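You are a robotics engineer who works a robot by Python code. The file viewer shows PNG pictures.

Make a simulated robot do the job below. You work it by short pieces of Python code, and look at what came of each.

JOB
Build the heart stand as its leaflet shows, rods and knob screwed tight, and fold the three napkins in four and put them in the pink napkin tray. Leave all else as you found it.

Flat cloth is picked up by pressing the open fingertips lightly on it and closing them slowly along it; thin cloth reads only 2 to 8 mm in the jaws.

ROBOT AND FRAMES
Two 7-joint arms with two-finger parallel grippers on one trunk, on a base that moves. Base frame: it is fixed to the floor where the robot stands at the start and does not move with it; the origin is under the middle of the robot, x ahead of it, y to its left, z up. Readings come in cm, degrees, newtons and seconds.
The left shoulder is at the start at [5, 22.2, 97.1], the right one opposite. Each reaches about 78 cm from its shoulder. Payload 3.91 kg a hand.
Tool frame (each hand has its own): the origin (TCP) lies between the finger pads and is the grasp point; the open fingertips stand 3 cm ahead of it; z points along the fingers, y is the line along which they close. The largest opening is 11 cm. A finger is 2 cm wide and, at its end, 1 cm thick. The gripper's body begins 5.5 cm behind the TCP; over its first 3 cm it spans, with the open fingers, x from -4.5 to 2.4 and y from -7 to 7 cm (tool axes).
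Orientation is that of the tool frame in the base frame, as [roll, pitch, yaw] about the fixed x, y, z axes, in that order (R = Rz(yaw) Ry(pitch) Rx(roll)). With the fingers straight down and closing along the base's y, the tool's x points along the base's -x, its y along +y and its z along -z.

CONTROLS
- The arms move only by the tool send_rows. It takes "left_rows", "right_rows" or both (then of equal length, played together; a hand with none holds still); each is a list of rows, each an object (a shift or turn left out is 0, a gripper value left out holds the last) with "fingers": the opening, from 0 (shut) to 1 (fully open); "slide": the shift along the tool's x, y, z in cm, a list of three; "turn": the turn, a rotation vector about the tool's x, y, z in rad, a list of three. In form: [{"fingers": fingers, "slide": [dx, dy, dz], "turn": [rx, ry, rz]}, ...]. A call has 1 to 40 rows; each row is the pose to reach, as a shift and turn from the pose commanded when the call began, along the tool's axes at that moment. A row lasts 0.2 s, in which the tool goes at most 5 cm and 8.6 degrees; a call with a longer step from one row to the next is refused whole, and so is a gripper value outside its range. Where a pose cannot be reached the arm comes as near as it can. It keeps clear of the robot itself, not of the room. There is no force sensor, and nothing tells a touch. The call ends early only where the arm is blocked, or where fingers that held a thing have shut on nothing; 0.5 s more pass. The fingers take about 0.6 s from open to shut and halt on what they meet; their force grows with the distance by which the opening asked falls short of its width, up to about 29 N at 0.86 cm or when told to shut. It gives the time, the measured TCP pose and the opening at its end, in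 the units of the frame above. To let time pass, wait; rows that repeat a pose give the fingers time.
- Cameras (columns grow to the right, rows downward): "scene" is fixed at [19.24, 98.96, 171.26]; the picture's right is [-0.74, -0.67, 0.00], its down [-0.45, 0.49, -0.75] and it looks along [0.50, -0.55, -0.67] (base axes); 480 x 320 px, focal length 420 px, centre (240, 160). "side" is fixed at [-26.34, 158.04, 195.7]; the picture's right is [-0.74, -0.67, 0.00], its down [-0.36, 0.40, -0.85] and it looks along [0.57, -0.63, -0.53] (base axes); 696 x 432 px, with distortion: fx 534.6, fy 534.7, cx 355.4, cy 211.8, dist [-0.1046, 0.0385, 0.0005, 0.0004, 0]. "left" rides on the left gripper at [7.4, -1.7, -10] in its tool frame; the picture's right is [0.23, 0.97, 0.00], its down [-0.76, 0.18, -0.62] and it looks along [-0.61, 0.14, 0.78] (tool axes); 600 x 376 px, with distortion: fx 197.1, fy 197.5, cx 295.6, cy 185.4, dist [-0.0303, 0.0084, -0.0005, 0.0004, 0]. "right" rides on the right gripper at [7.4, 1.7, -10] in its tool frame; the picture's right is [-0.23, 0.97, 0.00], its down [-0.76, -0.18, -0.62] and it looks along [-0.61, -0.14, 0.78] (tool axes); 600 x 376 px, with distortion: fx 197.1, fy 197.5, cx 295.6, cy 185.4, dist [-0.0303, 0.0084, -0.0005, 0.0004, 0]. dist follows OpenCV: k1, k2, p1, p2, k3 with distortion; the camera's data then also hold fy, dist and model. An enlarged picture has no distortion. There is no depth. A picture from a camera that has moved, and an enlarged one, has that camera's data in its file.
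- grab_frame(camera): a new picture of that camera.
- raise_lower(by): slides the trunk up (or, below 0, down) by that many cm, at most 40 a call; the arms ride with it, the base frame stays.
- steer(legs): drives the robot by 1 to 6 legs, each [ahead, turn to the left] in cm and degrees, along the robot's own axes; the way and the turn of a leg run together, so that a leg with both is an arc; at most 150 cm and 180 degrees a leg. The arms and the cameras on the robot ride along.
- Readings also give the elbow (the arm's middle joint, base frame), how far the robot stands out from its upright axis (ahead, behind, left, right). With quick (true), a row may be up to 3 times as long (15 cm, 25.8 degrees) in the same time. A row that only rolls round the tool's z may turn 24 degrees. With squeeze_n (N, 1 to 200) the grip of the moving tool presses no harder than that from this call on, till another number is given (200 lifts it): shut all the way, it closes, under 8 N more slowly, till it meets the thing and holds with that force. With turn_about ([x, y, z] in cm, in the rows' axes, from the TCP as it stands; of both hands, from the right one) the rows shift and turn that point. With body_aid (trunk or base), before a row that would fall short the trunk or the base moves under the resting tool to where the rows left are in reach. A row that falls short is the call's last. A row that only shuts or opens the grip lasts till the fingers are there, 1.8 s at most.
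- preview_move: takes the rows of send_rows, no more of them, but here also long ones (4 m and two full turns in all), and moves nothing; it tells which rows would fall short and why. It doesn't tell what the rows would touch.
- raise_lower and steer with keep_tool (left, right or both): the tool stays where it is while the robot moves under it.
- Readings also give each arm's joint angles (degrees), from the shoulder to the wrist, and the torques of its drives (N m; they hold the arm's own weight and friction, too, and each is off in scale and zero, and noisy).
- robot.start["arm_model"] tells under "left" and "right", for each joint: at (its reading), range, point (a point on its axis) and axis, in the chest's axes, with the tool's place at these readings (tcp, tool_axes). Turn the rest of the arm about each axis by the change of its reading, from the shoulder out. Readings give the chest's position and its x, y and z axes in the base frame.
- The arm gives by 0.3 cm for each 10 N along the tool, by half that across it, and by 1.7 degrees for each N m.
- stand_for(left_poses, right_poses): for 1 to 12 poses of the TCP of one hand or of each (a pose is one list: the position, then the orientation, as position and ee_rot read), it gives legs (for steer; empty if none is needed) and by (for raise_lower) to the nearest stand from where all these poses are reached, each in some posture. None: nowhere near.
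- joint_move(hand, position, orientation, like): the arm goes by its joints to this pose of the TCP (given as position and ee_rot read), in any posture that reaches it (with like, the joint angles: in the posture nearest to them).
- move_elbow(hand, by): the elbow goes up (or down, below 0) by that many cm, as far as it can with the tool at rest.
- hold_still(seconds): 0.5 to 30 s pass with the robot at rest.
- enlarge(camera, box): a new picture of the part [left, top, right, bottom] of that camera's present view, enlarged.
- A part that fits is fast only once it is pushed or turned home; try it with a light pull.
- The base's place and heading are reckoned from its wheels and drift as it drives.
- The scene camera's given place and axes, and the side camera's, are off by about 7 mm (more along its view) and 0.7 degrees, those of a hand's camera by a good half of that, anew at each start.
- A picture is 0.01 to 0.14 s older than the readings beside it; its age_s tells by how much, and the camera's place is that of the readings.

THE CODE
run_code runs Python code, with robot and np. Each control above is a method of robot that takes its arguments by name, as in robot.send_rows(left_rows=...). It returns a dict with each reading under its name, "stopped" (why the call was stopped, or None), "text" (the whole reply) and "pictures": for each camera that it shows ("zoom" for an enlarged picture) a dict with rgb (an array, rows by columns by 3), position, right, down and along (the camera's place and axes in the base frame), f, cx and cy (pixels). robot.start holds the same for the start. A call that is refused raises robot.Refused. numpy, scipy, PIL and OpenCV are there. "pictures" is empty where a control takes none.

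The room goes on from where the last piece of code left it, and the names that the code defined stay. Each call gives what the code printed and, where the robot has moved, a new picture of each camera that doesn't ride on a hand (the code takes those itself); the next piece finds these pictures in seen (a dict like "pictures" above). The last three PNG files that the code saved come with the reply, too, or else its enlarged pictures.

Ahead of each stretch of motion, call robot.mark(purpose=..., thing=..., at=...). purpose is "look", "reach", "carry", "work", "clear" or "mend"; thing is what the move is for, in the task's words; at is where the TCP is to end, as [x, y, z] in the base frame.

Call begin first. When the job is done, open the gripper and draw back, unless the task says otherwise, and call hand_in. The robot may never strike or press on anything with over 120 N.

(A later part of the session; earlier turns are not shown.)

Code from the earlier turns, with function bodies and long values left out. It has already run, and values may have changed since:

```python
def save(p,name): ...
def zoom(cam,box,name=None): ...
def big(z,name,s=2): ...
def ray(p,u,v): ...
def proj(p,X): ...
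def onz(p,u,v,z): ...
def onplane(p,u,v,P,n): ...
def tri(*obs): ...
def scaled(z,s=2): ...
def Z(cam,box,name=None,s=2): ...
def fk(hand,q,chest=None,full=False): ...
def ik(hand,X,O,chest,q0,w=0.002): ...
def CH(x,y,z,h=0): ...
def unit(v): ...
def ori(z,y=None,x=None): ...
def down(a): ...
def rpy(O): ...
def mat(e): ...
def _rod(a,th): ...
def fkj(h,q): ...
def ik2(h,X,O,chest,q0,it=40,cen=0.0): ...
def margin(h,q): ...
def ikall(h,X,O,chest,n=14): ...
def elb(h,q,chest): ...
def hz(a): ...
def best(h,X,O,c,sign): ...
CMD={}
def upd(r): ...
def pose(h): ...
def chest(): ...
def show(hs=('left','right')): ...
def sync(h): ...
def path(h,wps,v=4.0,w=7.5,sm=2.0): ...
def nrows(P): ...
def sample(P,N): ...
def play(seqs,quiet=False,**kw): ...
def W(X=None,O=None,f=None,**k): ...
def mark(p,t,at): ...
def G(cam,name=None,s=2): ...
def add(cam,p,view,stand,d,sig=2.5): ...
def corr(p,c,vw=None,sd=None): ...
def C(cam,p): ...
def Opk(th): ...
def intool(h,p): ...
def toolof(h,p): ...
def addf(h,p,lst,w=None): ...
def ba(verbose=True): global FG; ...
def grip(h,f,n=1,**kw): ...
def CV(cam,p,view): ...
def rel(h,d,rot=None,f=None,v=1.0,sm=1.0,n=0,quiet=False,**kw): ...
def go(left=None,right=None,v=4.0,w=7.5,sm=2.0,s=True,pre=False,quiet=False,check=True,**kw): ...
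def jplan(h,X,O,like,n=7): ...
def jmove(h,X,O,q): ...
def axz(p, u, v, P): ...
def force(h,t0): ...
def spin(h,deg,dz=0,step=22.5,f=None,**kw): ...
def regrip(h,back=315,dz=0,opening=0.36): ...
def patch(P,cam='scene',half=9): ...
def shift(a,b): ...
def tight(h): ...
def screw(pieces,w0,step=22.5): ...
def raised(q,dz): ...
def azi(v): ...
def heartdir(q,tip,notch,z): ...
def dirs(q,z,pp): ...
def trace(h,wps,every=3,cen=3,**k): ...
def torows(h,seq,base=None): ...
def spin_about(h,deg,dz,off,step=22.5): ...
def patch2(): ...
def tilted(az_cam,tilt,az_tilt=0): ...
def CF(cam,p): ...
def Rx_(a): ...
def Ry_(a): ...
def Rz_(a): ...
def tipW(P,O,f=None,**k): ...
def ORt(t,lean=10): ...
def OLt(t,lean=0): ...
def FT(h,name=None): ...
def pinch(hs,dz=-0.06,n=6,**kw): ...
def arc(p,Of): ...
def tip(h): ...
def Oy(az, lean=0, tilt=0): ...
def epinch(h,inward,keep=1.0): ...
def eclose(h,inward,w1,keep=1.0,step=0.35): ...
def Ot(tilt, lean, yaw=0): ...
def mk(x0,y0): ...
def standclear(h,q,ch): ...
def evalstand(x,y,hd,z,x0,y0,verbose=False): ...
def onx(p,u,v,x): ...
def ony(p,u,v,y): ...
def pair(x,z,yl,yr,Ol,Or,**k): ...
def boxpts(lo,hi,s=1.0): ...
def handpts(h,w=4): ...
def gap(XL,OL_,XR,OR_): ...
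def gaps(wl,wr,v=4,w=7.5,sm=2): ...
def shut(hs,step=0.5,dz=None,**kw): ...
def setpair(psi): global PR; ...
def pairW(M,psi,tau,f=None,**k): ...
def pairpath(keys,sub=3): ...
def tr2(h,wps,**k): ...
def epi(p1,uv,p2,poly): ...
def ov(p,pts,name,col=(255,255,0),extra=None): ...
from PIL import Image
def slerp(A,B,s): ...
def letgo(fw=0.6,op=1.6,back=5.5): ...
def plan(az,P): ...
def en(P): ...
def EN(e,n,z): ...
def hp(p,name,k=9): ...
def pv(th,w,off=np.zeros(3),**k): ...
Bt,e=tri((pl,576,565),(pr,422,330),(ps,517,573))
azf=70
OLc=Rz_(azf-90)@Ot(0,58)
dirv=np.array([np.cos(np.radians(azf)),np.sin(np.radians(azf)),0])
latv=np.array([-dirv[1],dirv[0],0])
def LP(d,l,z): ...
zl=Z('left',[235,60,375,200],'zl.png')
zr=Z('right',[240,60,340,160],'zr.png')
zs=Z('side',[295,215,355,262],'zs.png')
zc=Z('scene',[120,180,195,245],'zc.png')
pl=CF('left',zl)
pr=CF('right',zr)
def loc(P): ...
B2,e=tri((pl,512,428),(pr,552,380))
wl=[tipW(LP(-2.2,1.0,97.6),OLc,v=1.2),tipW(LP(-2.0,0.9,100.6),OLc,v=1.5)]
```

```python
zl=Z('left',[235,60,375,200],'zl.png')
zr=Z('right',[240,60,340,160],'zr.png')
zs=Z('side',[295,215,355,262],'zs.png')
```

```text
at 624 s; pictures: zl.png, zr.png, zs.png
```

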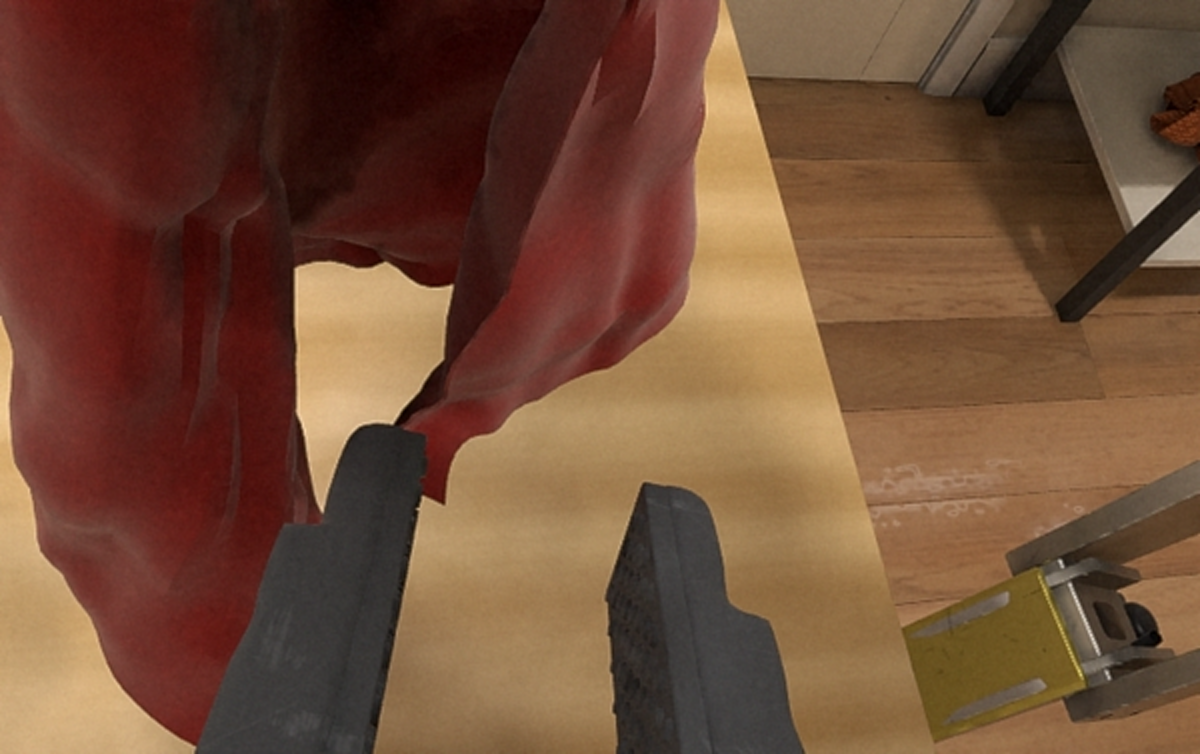

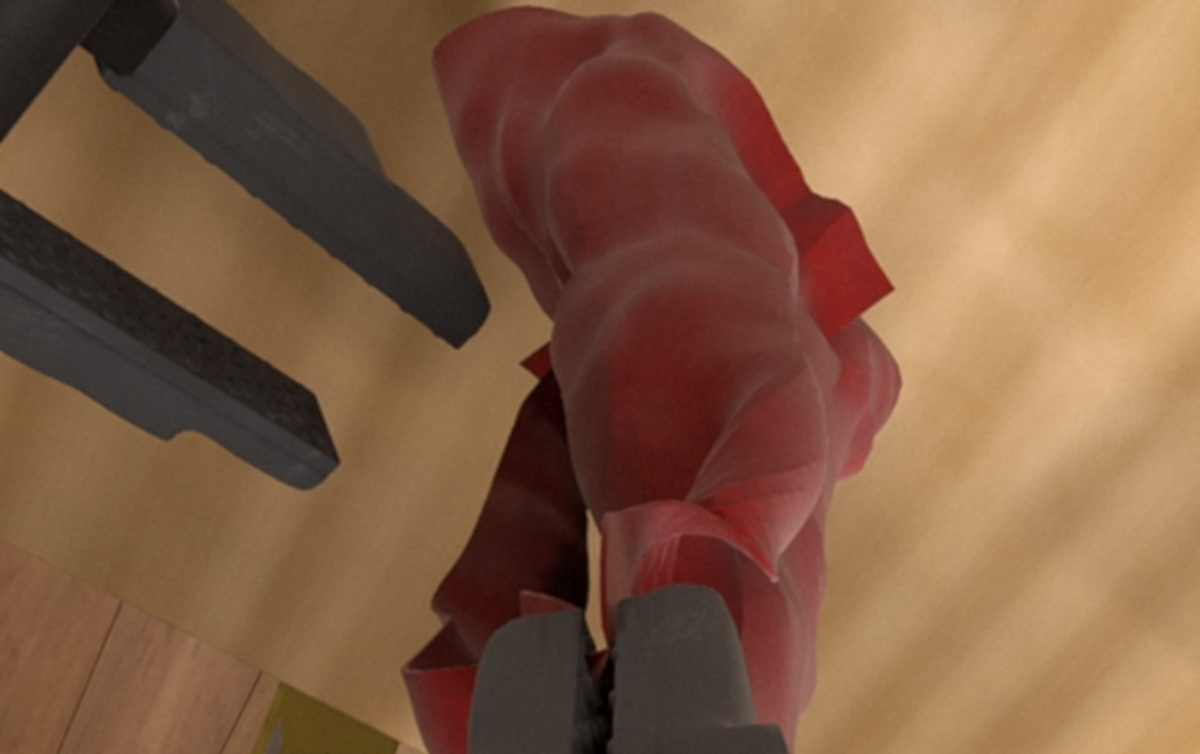

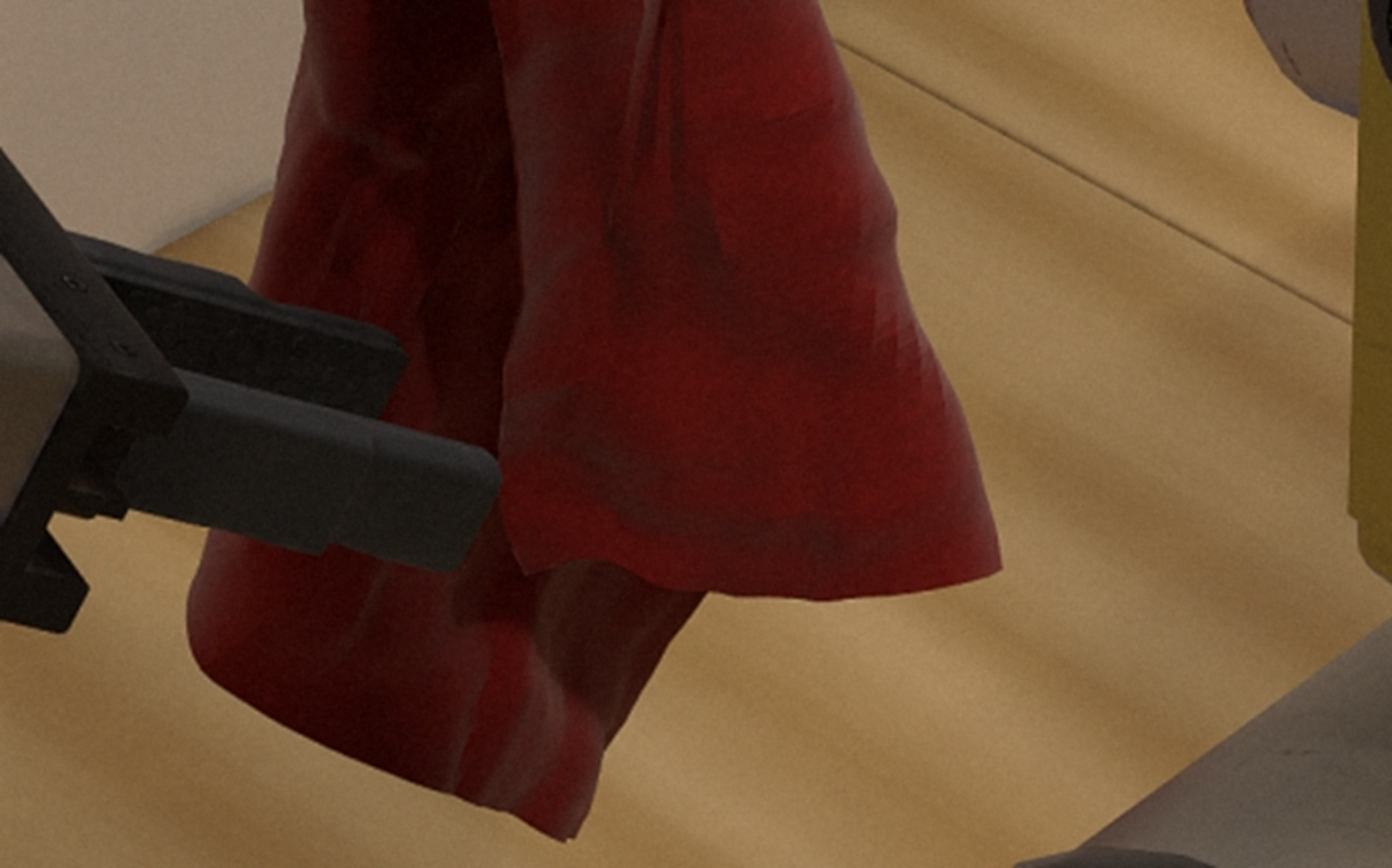

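```python
pl=CF('left',zl); pr=CF('right',zr); ps=CF('side',zs)
B2,e=tri((pl,444,504),(pr,520,364),(ps,527,574)); print(B2,e,loc(B2))
print('left tip',loc(tip('left')))
s_edge=[(493,0),(515,150),(522,290),(503,370),(500,470),(507,530),(527,574)]
s_low=[(527,574),(560,566),(590,560),(660,588),(720,595),(820,601),(920,595),(1002,568)]
for uv in [(405,425),(440,398),(448,372),(480,325),(508,290),(535,200),(580,100)]:
    q=epi(pl,uv,ps,s_edge); print('edge',uv,q[1],loc(q[0]))
for uv in [(447,475),(465,440),(495,432),(520,408),(570,380),(612,365)]:
    q=epi(pl,uv,ps,s_low); print('low',uv,q[1],loc(q[0]))
print('inner silhouette of flap')
for uv in [(398,420),(420,390),(444,360),(450,300),(465,240),(485,170)]:
    o,d=ray(pl,*uv); print(uv,[loc(o+d*((z-o[2])/d[2])) for z in (102,100,98,97)])
print('body')
for uv in [(290,200),(296,300),(297,400),(310,470),(322,515)]:
    o,d=ray(pl,*uv); print(uv,[loc(o+d*((z-o[2])/d[2])) for z in (103,100,97,94)])
```

```text
[72.9  64.99 96.7 ] [0.17 0.02 0.18] [ 0.21 -0.18 96.7 ]
left tip [ -2.     0.93 100.65]
edge (405, 425) 0.0 [ 0.35 -1.09 98.55]
edge (440, 398) 0.01 [ 0.23 -0.59 99.76]
edge (448, 372) 0.01 [  0.26  -0.55 100.48]
edge (480, 325) 0.01 [  0.33  -0.25 101.68]
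edge (508, 290) 0.0 [  0.4    0.03 102.45]
edge (535, 200) 0.01 [  0.47   0.08 104.07]
edge (580, 100) 0.01 [  0.38   0.26 105.72]
low (447, 475) 0.0 [ 0.59 -0.2  96.75]
low (465, 440) 0.0 [ 1.35  0.01 96.84]
low (495, 432) 0.0 [ 1.59  0.54 96.95]
low (520, 408) 0.0 [ 2.56  0.97 96.45]
low (570, 380) 0.01 [ 3.33  1.85 96.63]
low (612, 365) 0.0 [ 3.69  2.62 96.93]
inner silhouette of flap
(398, 420) [array([ -1.68,  -1.09, 102.  ]), array([ -0.46,  -1.16, 100.  ]), array([ 0.75, -1.24, 98.  ]), array([ 1.36, -1.27, 97.  ])]
(420, 390) [array([ -1.16,  -0.88, 102.  ]), array([  0.14,  -0.92, 100.  ]), array([ 1.45, -0.96, 98.  ]), array([ 2.1 , -0.99, 97.  ])]
(444, 360) [array([ -0.61,  -0.64, 102.  ]), array([  0.78,  -0.65, 100.  ]), array([ 2.17, -0.65, 98.  ]), array([ 2.86, -0.65, 97.  ])]
(450, 300) [array([  0.36,  -0.72, 102.  ]), array([  1.91,  -0.73, 100.  ]), array([ 3.46, -0.75, 98.  ]), array([ 4.24, -0.75, 97.  ])]
(465, 240) [array([  1.42,  -0.67, 102.  ]), array([  3.14,  -0.68, 100.  ]), array([ 4.86, -0.68, 98.  ]), array([ 5.72, -0.69, 97.  ])]
(485, 170) [array([  2.73,  -0.58, 102.  ]), array([  4.67,  -0.57, 100.  ]), array([ 6.6 , -0.56, 98.  ]), array([ 7.57, -0.56, 97.  ])]
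body
(290, 200) [array([  0.49,  -2.92, 103.  ]), array([  3.06,  -3.53, 100.  ]), array([ 5.63, -4.14, 97.  ]), array([ 8.2 , -4.75, 94.  ])]
(296, 300) [array([ -0.95,  -2.55, 103.  ]), array([  1.23,  -3.06, 100.  ]), array([ 3.41, -3.57, 97.  ]), array([ 5.6 , -4.08, 94.  ])]
(297, 400) [array([ -2.32,  -2.25, 103.  ]), array([ -0.51,  -2.69, 100.  ]), array([ 1.31, -3.12, 97.  ]), array([ 3.13, -3.56, 94.  ])]
(310, 470) [array([ -3.2 ,  -1.92, 103.  ]), array([ -1.62,  -2.27, 100.  ]), array([-0.03, -2.62, 97.  ]), array([ 1.55, -2.96, 94.  ])]
(322, 515) [array([ -3.74,  -1.68, 103.  ]), array([ -2.3 ,  -1.96, 100.  ]), array([-0.85, -2.24, 97.  ]), array([ 0.59, -2.52, 94.  ])]
at 624 s; pictures: none, as the robot has not moved
```

```python
wl=[tipW(LP(-0.9,0.3,100.7),OLc,v=1.2),tipW(LP(2.0,0.25,100.4),OLc,v=1.3),tipW(LP(2.15,-0.05,98.8),OLc,v=1.2),tipW(LP(2.2,-0.1,96.6),OLc,v=1.2)]
mark('reach','second corner of the red napkin',list(LP(2.2,-0.1,96.6)-3*OLc[:,2]))
r=go(left=wl,sm=1.0,s=False)
```

```text
left [73.08, 65.54, 98.12] [179.6, -57.9, -109.4] w 2.94 q [84.5, 18.1, -92.9, 84.8, -43.0, 50.6, -67.3] tq [13.91, 0.05, 5.4, -1.15, 0.65, -0.46, -0.08] elb [64.3, 105.6, 110.9]
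t 626.0 stopped None base [32.07, 74.83, 2.7] chest [32.04, 74.4, 113.79]
left err [ 0.06  0.01 -0.07] [0.17 0.17 0.26]
at 626 s; pictures: scene, side
```

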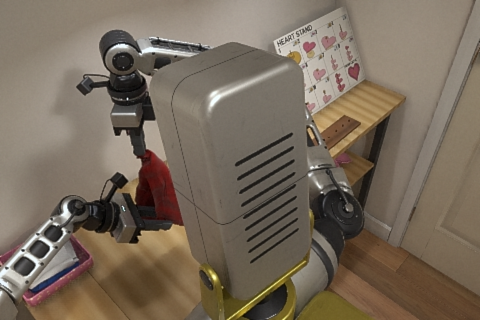

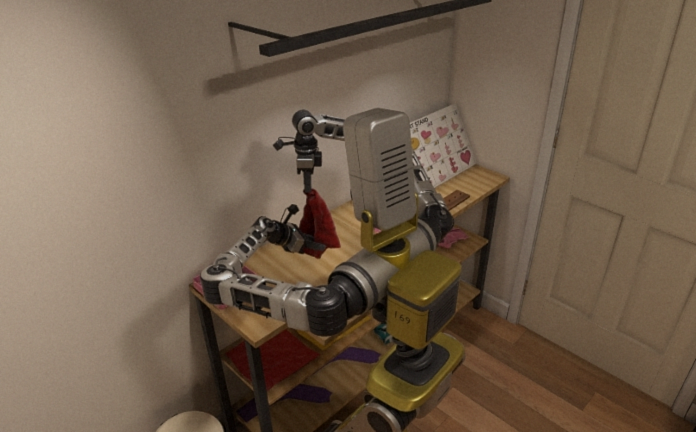

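```python
zl=Z('left',[235,80,375,220],'zl.png')
zc=Z('scene',[120,180,195,245],'zc.png')
zs=Z('side',[295,215,355,262],'zs.png')
```

```text
at 626 s; pictures: zl.png, zc.png, zs.png
```

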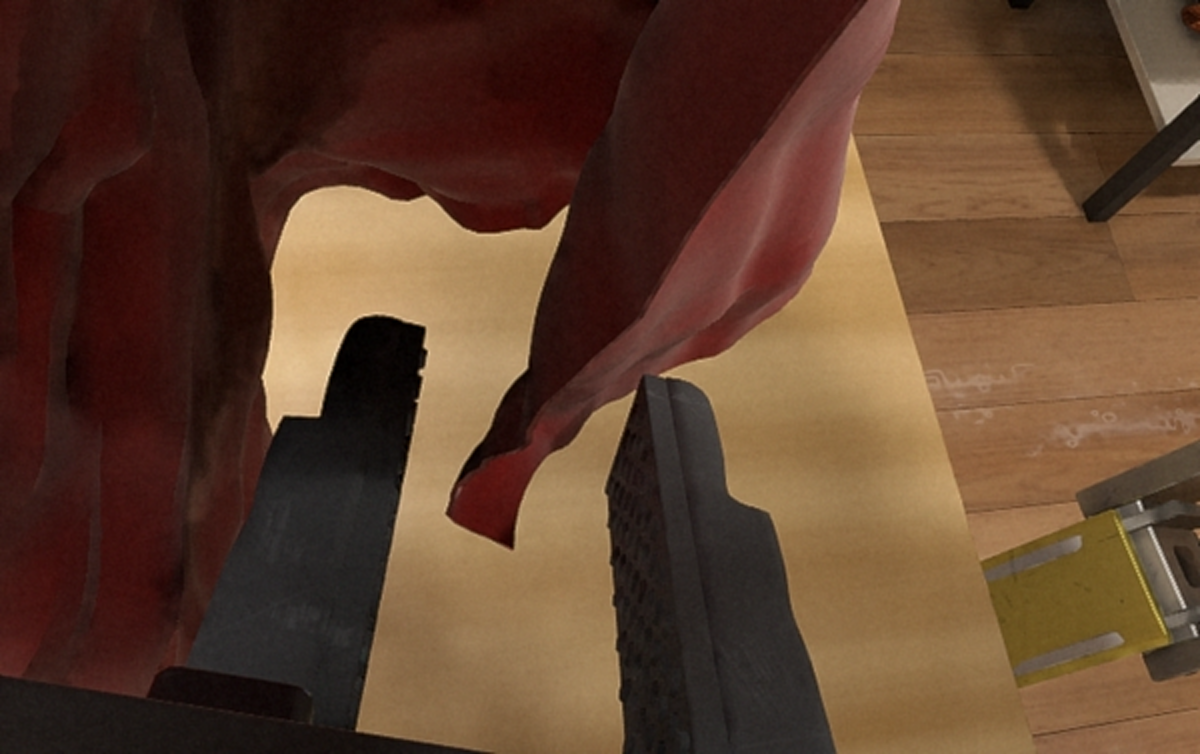

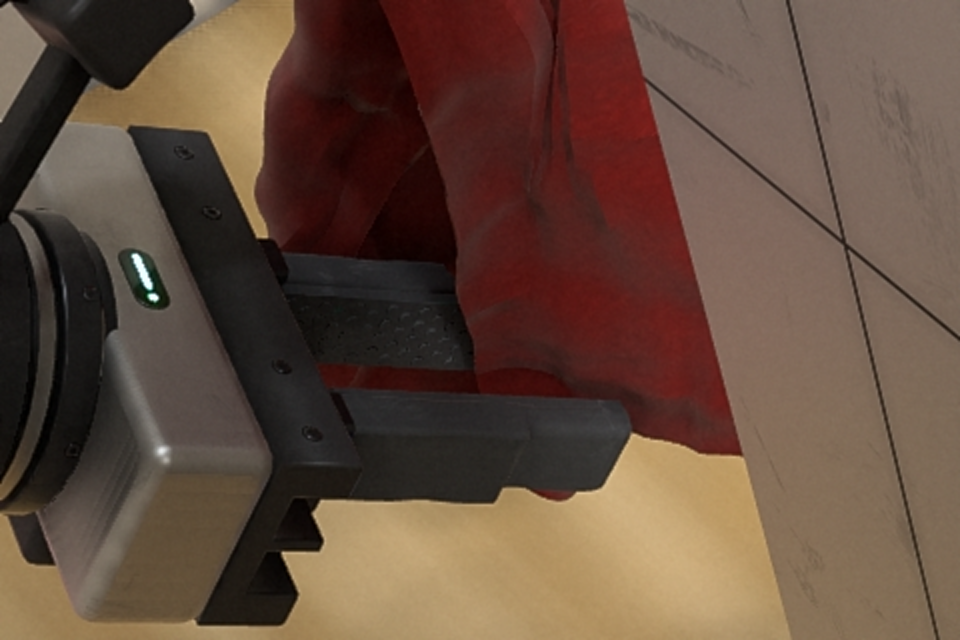

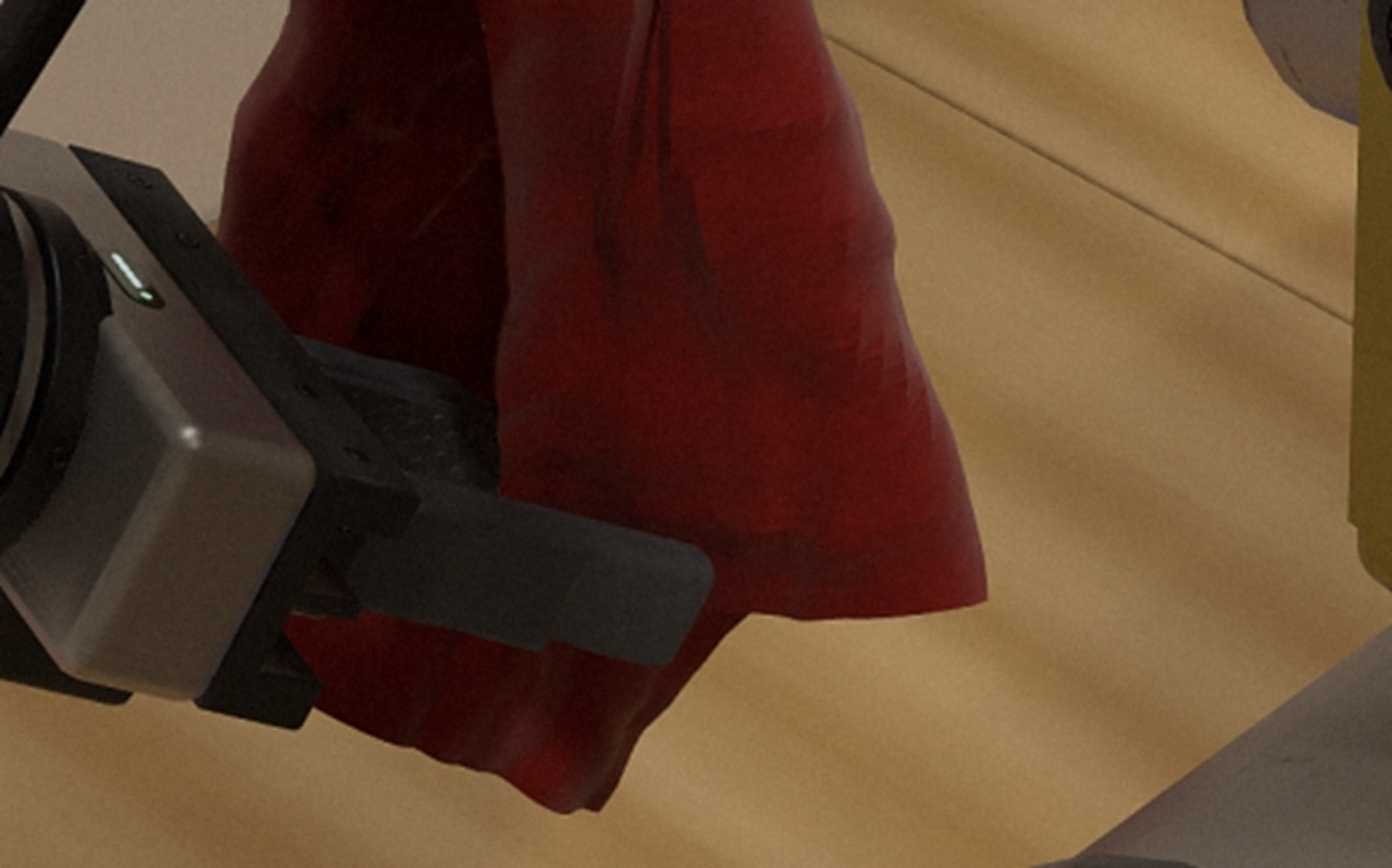

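```python
mark('work','clamp the second corner of the red napkin',list(CMD['left'][0]))
shut(['left'],step=0.8)
zl=Z('left',[235,80,375,220],'zl.png')
zc=Z('scene',[120,180,195,245],'zc.png')
zr=Z('right',[240,60,340,160],'zr.png')
```

```text
{'left': 0.18} 628.5 None
at 629 s; pictures: scene, side, zl.png, zc.png, zr.png
```

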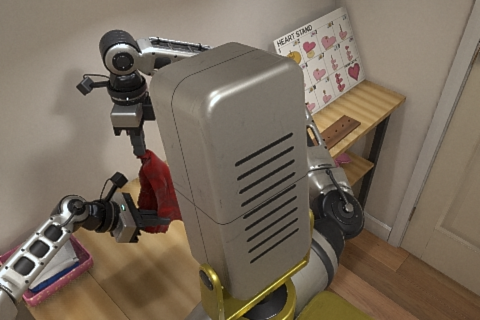

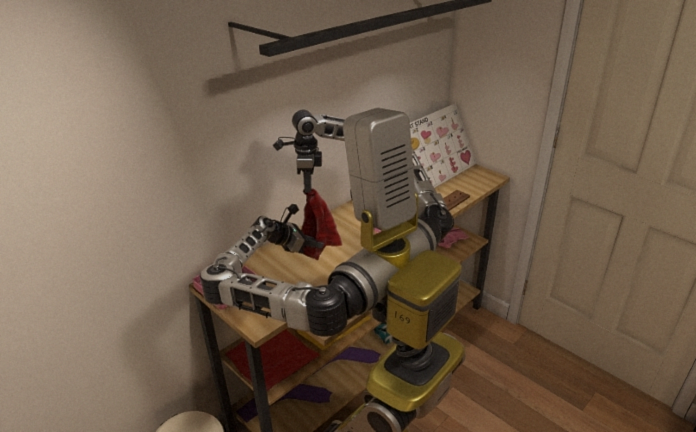

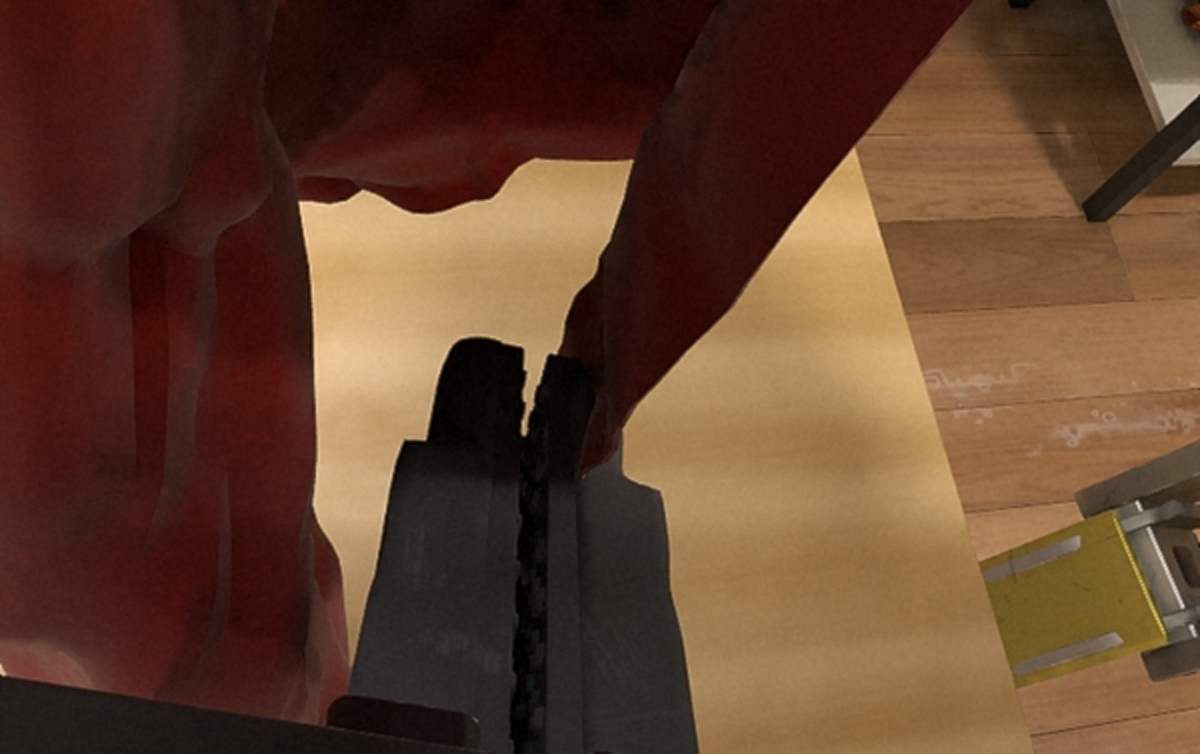

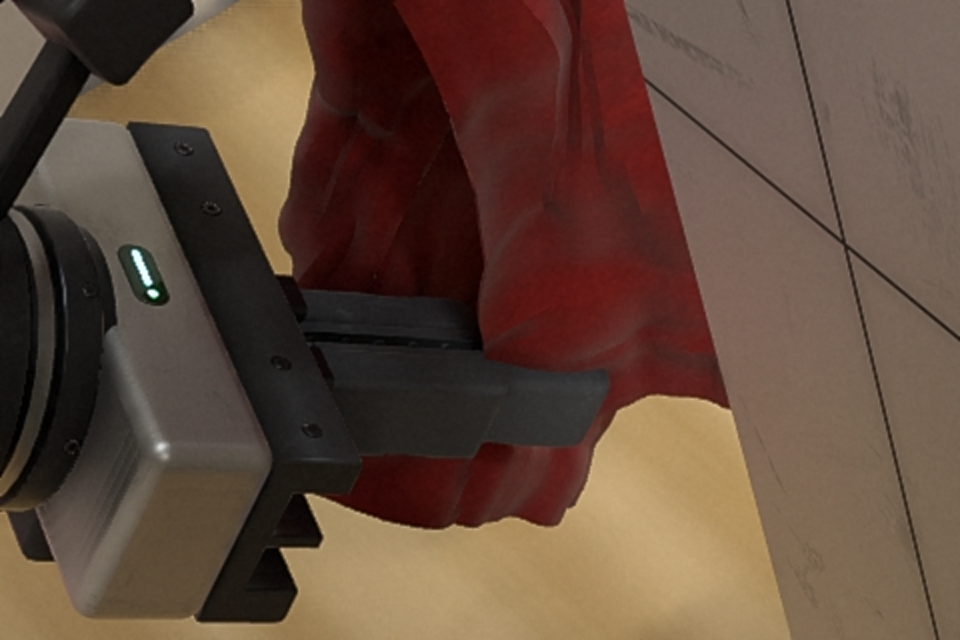

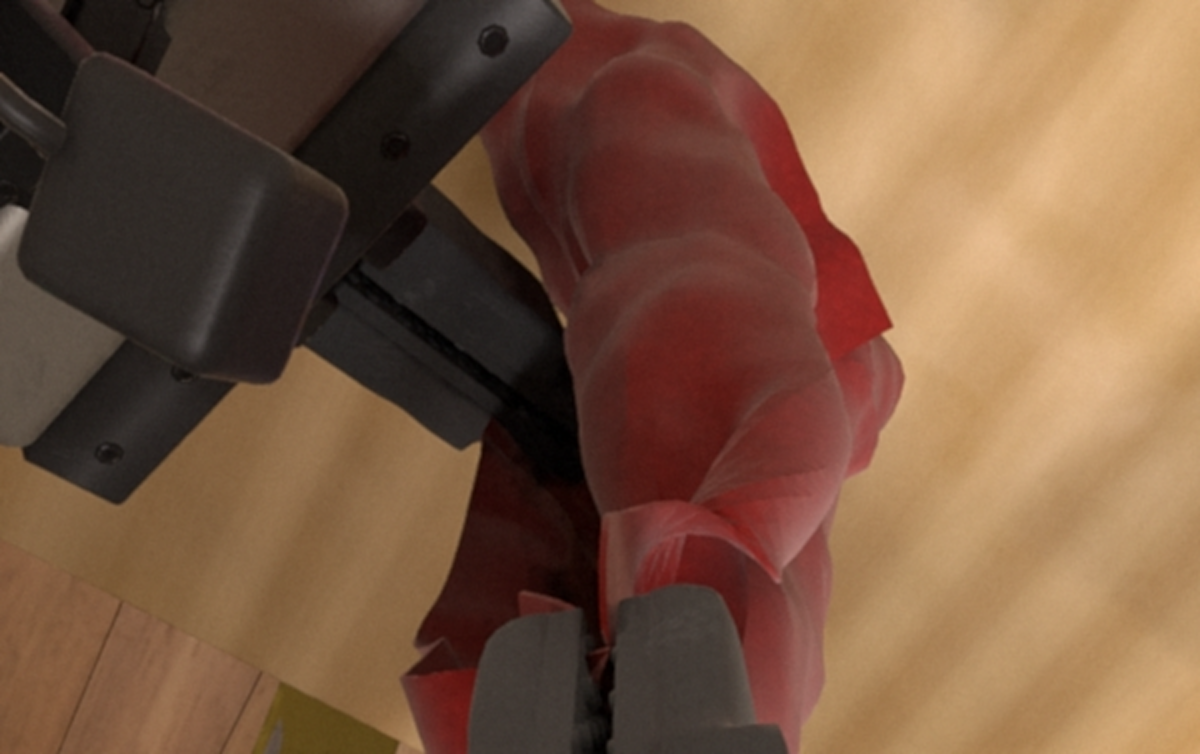

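```python
def bright(p,name,g=0.5):
    im=p['rgb'].astype(float)/255; Image.fromarray((255*np.clip(im,0,1)**g).astype(np.uint8)).save(name)
zl=Z('left',[265,125,325,195]); bright(zl,'zl.png')
zs=Z('side',[300,228,340,258]); bright(zs,'zs.png')
zr=Z('right',[265,90,315,140]); bright(zr,'zr.png')
show()
```

```text
left [73.08, 65.53, 98.23] [179.6, -57.8, -109.5] w 0.18 q [84.6, 18.1, -92.8, 84.8, -43.0, 50.6, -67.1] tq [13.93, 0.23, 5.26, -0.86, 0.64, -0.44, -0.09] elb [64.3, 105.6, 111.0]
right [76.08, 63.96, 117.98] [-179.9, -0.3, 42.0] w 0.21 q [118.8, 29.7, -86.5, 85.1, 114.4, -108.7, -158.8] tq [11.16, -1.32, 5.62, -1.3, 0.06, -0.01, 0.02] elb [62.2, 40.6, 126.8]
t 628.5 stopped None base [32.07, 74.83, 2.7] chest [32.04, 74.39, 113.79]
at 629 s; pictures: zl.png, zs.png, zr.png
```

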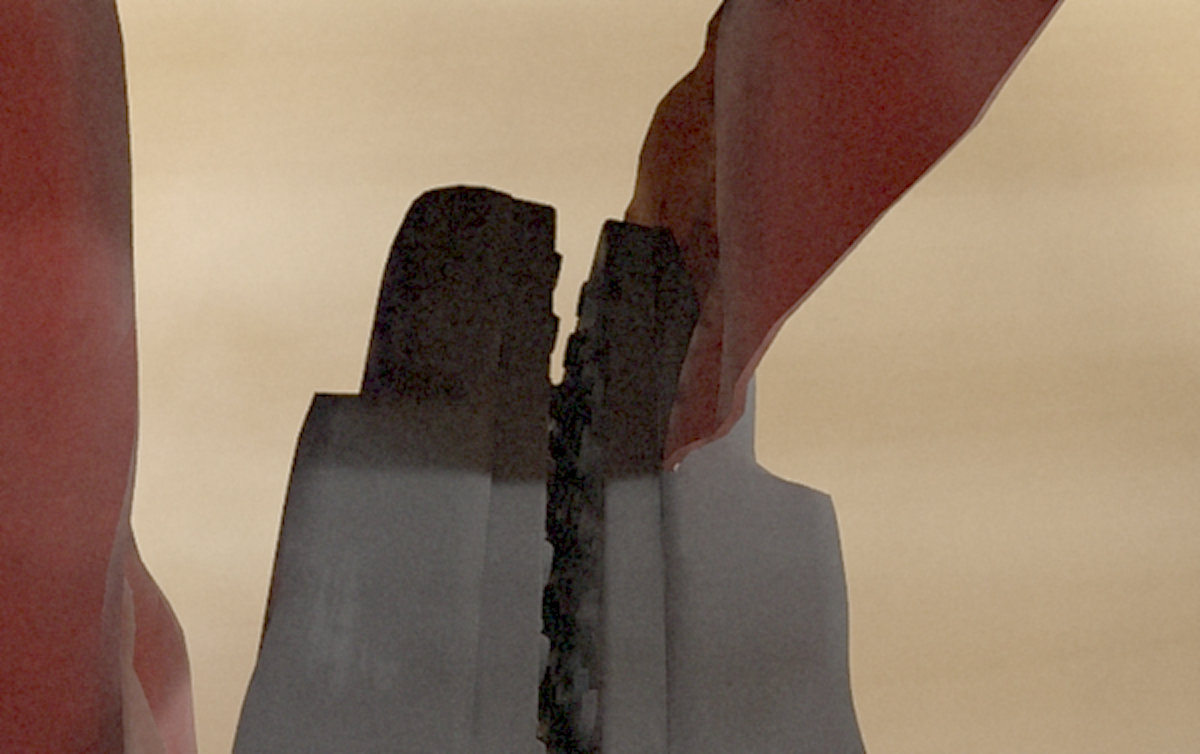

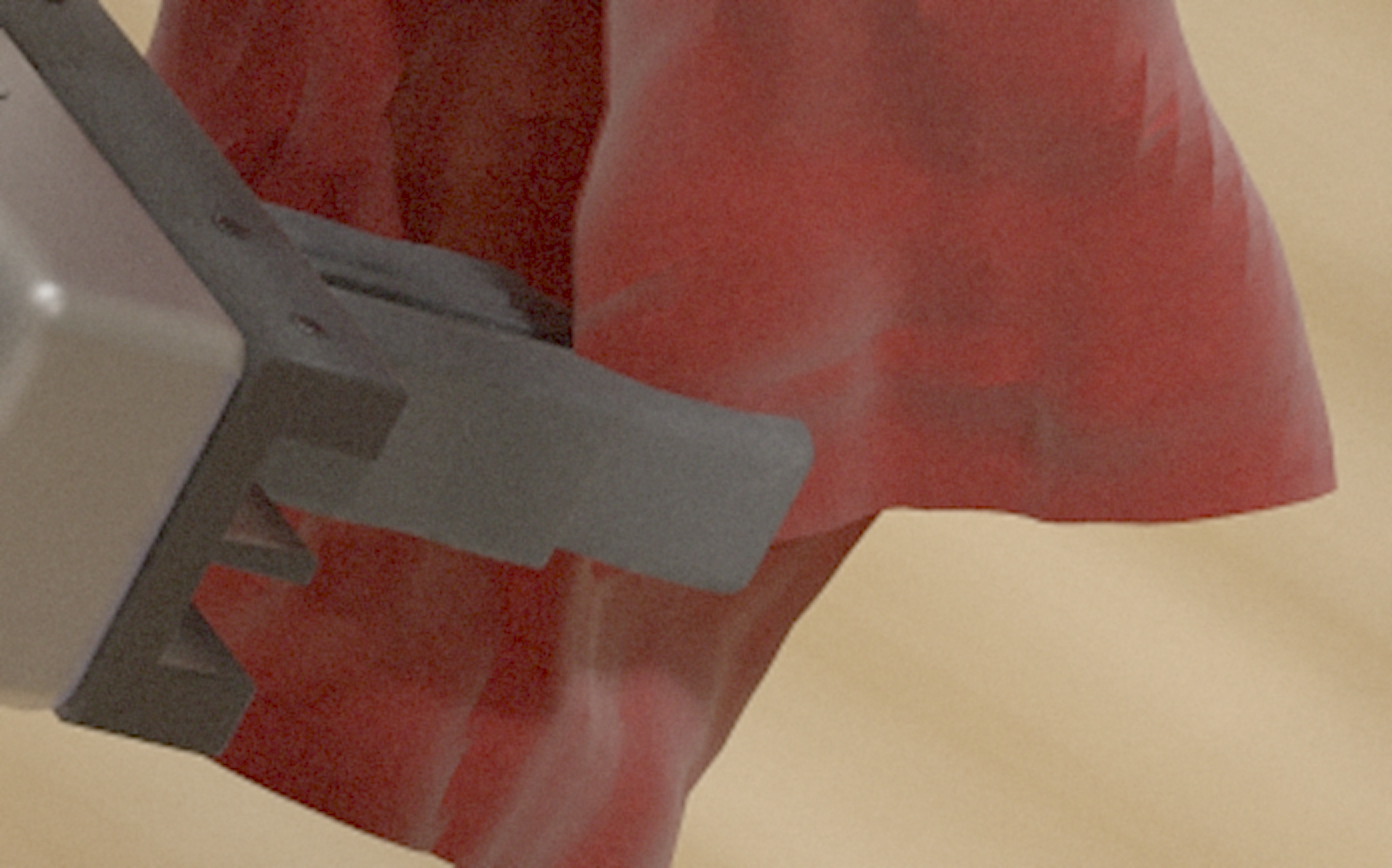

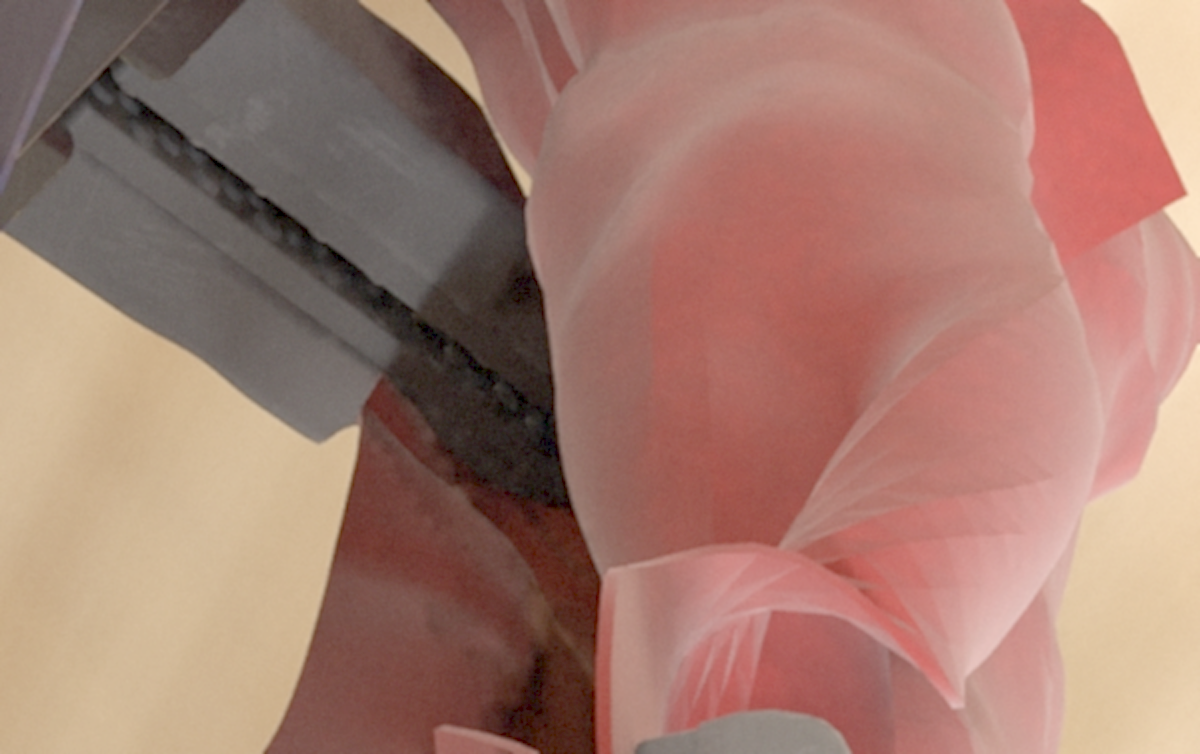

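```python
sync('left');sync('right')
R0=tip('right'); L0=tip('left'); print(R0,L0,np.linalg.norm(R0-L0))
keysS=[(R0,402,L0-R0,70,58),
 ([76,62.5,114.3],384,[-3.5,3.6,-17.6],74,53),
 ([76,61,113],358,[-2.8,8.2,-15.9],79,44),
 ([75.5,59.5,111.5],332,[-1.9,12.2,-13.2],83,33),
 ([75,58,110],308,[-1.1,15.2,-9.8],86,21),
 ([74,57,108],286,[-0.4,17.3,-5.6],89,9),
 ([72,56,106],270,[0,18.5,-1.5],90,0)]
def spread(keys,n=3.6):
    wl=[];wr=[]
    for R_,a,off,azl,lean in keys:
        wr.append(tipW(R_,down(a),n=n,v=99,w=99)); wl.append(tipW(np.array(R_)+off,Rz_(azl-90)@Ot(0,lean),n=n,v=99,w=99))
    return wl,wr
wl,wr=spread(keysS[1:])
gaps(wl,wr); trace('left',wl); trace('right',wr); tr2('right',wr)
```

```text
[ 76.09  63.97 114.98] [72.21 63.14 96.63] 18.77177961527179
gaps [np.float64(2.7), np.float64(2.8), np.float64(2.8), np.float64(3.1), np.float64(3.4), np.float64(3.8), np.float64(4.4), np.float64(5.1), np.float64(5.6), np.float64(5.9), np.float64(5.8), np.float64(5.4), np.float64(5.0), np.float64(4.7), np.float64(4.7), np.float64(4.7), np.float64(4.8), np.float64(4.3), np.float64(4.0), np.float64(3.7), np.float64(3.6), np.float64(3.5), np.float64(3.5), np.float64(3.5)]
1 [73.09 65.75 98.25] [ 85.  18. -93.  85. -43.  50. -67.] 0.0 [ 64. 106. 111.]
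4 [73.15 67.87 98.46] [ 88.  22. -95.  90. -46.  49. -62.] 0.0 [ 64. 108. 113.]
7 [73.44 70.21 98.98] [ 94.  25. -99.  94. -51.  48. -53.] 0.0 [ 63. 109. 115.]
10 [73.69 72.19 99.96] [ 101.   26. -102.   97.  -55.   50.  -44.] 0.0 [ 63. 109. 119.]
13 [ 73.85  73.58 101.41] [ 108.   24. -104.   98.  -58.   56.  -35.] 0.0 [ 62. 109. 122.]
16 [ 73.92  74.3  103.23] [ 113.   20. -105.   96.  -59.   64.  -28.] 0.0 [ 62. 107. 125.]
19 [ 73.59  74.69 105.15] [ 118.   15. -105.   93.  -59.   73.  -23.] 0.0 [ 62. 104. 127.]
22 [ 72.43  74.57 106.92] [ 121.   11. -105.   91.  -58.   80.  -20.] 0.0 [ 61. 102. 129.]
24 [ 72.   74.5 107.5] [ 122.   10. -105.   90.  -58.   83.  -19.] 0.0 [ 61. 101. 129.]
1 [ 76.07  63.85 117.93] [ 120.   30.  -88.   85.  115. -108. -158.] 0.0 [ 62.  40. 127.]
4 [ 76.02  62.77 117.42] [ 123.   32.  -94.   87.  118. -105. -147.] 0.0 [ 61.  40. 128.]
7 [ 76.    61.55 116.48] [ 127.   34. -100.   89.  120. -101. -129.] 0.0 [ 60.  39. 129.]
10 [ 75.77  60.32 115.32] [ 129.   36. -105.   92.  121.  -98. -109.] 0.0 [ 59.  38. 129.]
13 [ 75.36  59.09 114.09] [ 131.   38. -109.   95.  122.  -96.  -90.] 0.0 [ 58.  36. 129.]
16 [ 74.89  57.93 112.8 ] [ 132.   41. -111.   98.  121.  -93.  -71.] 0.0 [ 57.  35. 129.]
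19 [ 74.05  57.09 111.18] [ 132.   44. -113.  103.  120.  -91.  -52.] 0.0 [ 57.  34. 128.]
22 [ 72.54  56.27 109.54] [ 132.   47. -113.  108.  118.  -90.  -36.] 0.0 [ 56.  33. 128.]
24 [ 72.  56. 109.] [ 131.   48. -113.  110.  118.  -90.  -31.] 0.0 [ 56.  32. 127.]
right stand clearance 20.6 end q [ 131.   48. -113.  110.  118.  -90.  -31.] 0.0
at 629 s; pictures: none, as the robot has not moved
```

```python
wl,wr=spread(keysS[1:3])
mark('work','spread the red napkin by two corners',[72,74.5,107.5])
r=go(left=wl,right=wr,sm=1.5)
zs=Z('side',[260,185,376,272]); bright(zs,'zs.png',0.7)
zl=Z('left',[200,40,400,220]); bright(zl,'zl.png',0.7)
```

```text
left [73.55, 71.23, 99.24] [-179.6, -44.3, -101.5] w 0.18 q [98.3, 25.9, -102.6, 96.3, -50.3, 46.7, -51.0] tq [13.27, 0.67, 5.44, -2.32, 0.47, -0.56, -0.09] elb [62.7, 109.5, 117.4]
right [76.0, 61.03, 116.02] [179.9, 0.0, -1.9] w 0.21 q [121.9, 35.3, -94.2, 90.1, 116.3, -104.1, -118.1] tq [10.57, -2.41, 5.91, -2.25, 0.01, -0.08, 0.04] elb [60.6, 38.0, 127.2]
t 630.9 stopped None base [32.07, 74.83, 2.7] chest [32.03, 74.39, 113.87]
left err [-0.05 -0.02 -0.02] [-0.35 -0.22 -0.22]
right err [0.   0.03 0.02] [-0.1  0.   0.1]
at 633 s; pictures: scene, side, zs.png, zl.png
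```

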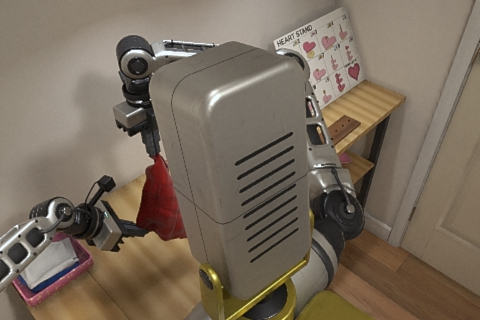

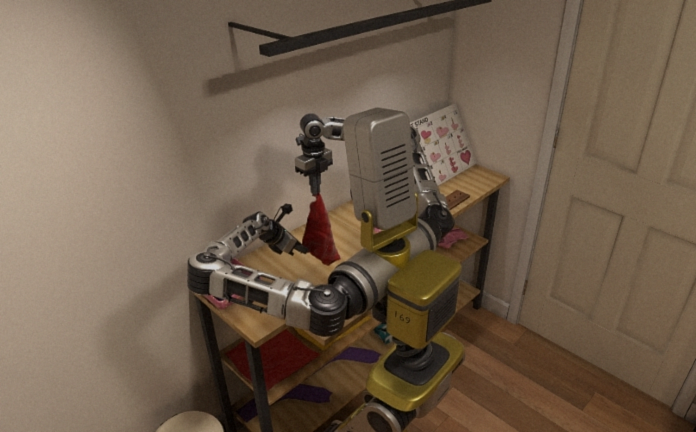

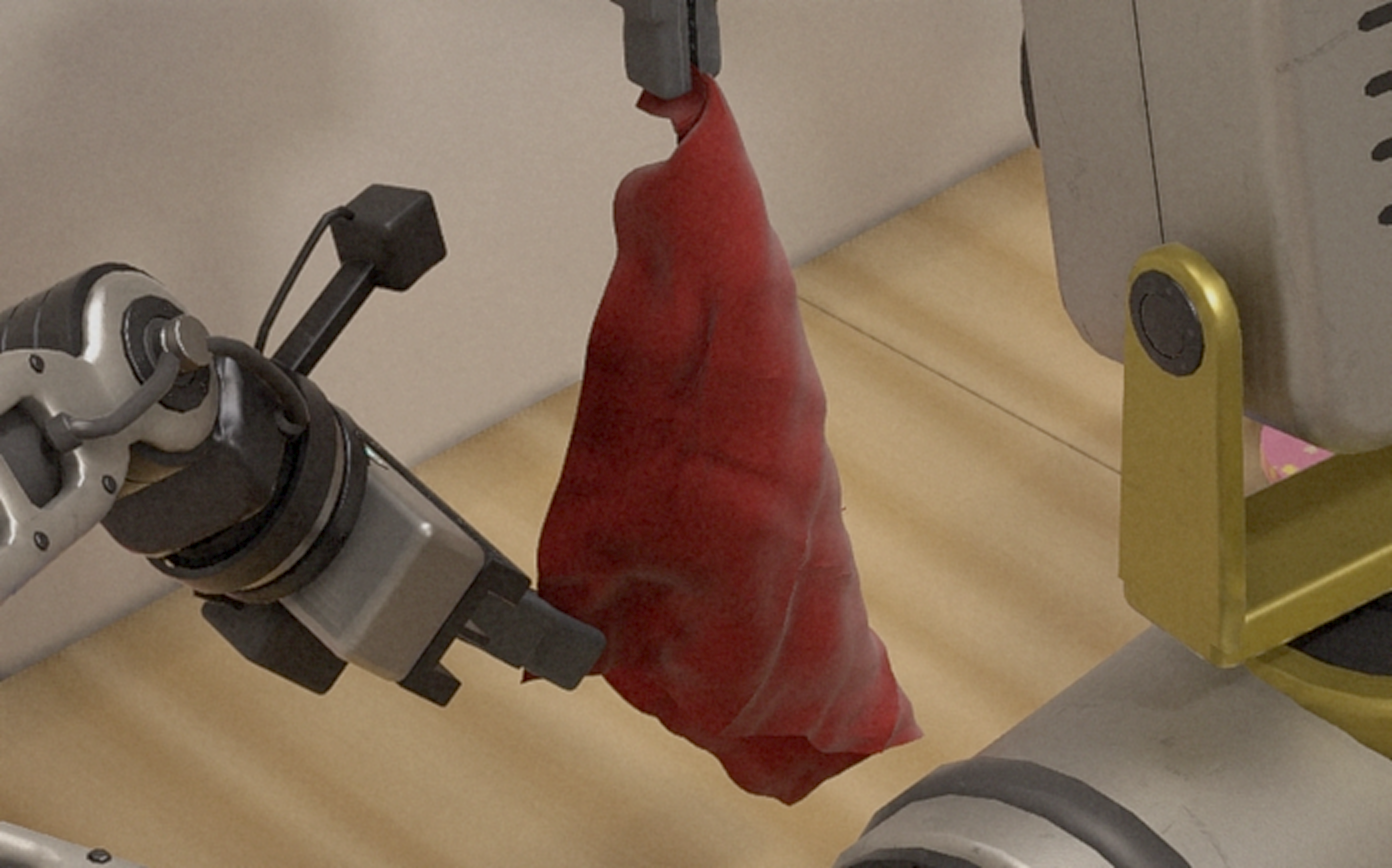

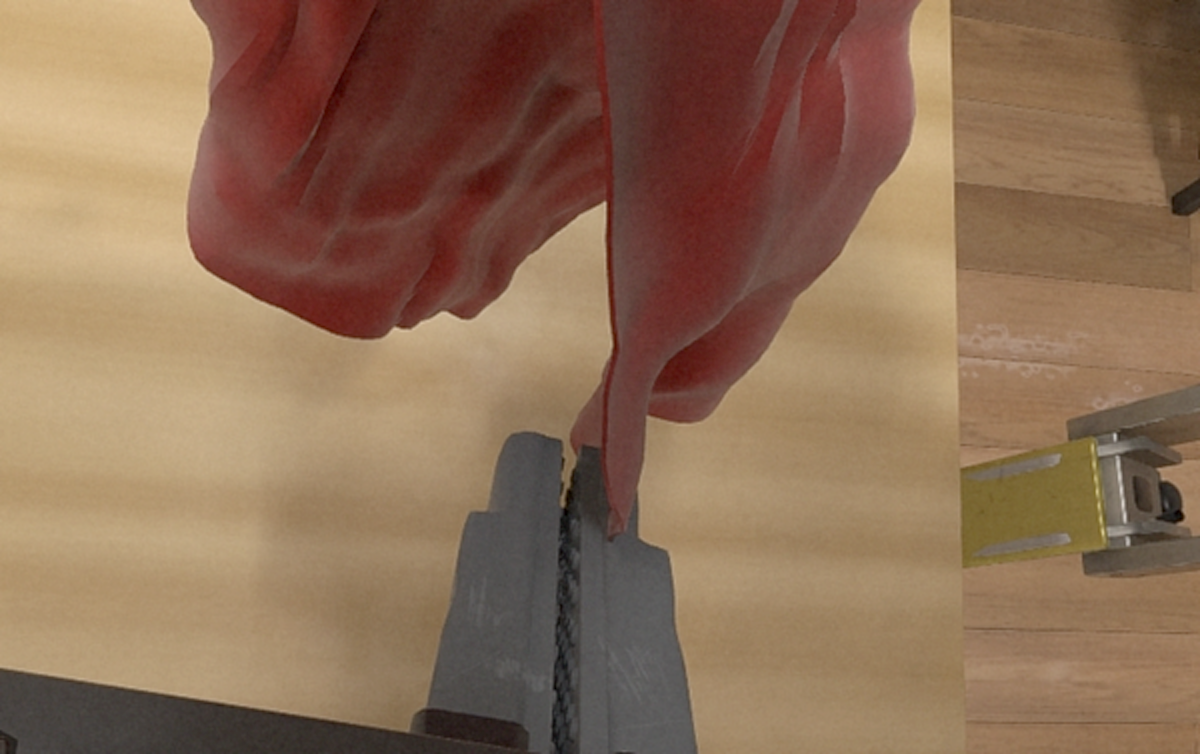

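```python
wl,wr=spread(keysS[3:])
mark('work','spread the red napkin by two corners',[72,74.5,107.5])
r=go(left=wl,right=wr,sm=1.5)
zs=Z('side',[255,190,385,288]); bright(zs,'zs.png',0.7)
gl=G('left'); bright(gl,'gl.png',0.7)
gr=G('right'); bright(gr,'gr.png',0.7)
```

```text
left [72.03, 74.51, 107.49] [-180.0, 0.4, -89.8] w 0.18 q [127.3, 7.5, -111.2, 89.6, -52.2, 78.3, -21.9] tq [12.26, 2.9, 3.71, -4.64, 0.01, -0.12, -0.05] elb [59.9, 100.1, 131.3]
right [71.95, 55.99, 108.98] [-179.9, -0.2, -90.2] w 0.21 q [127.5, 49.4, -108.5, 110.3, 115.7, -92.3, -29.5] tq [8.84, -3.37, 5.47, -2.5, 0.11, -0.13, -0.04] elb [56.1, 32.0, 126.0]
t 637.0 stopped None base [32.07, 74.83, 2.7] chest [32.04, 74.39, 113.86]
left err [ 0.03  0.01 -0.01] [0.4 0.  0.2]
right err [-0.05 -0.01 -0.02] [-0.2 -0.1 -0.2]
at 638 s; pictures: scene, side, zs.png, gl.png, gr.png
```

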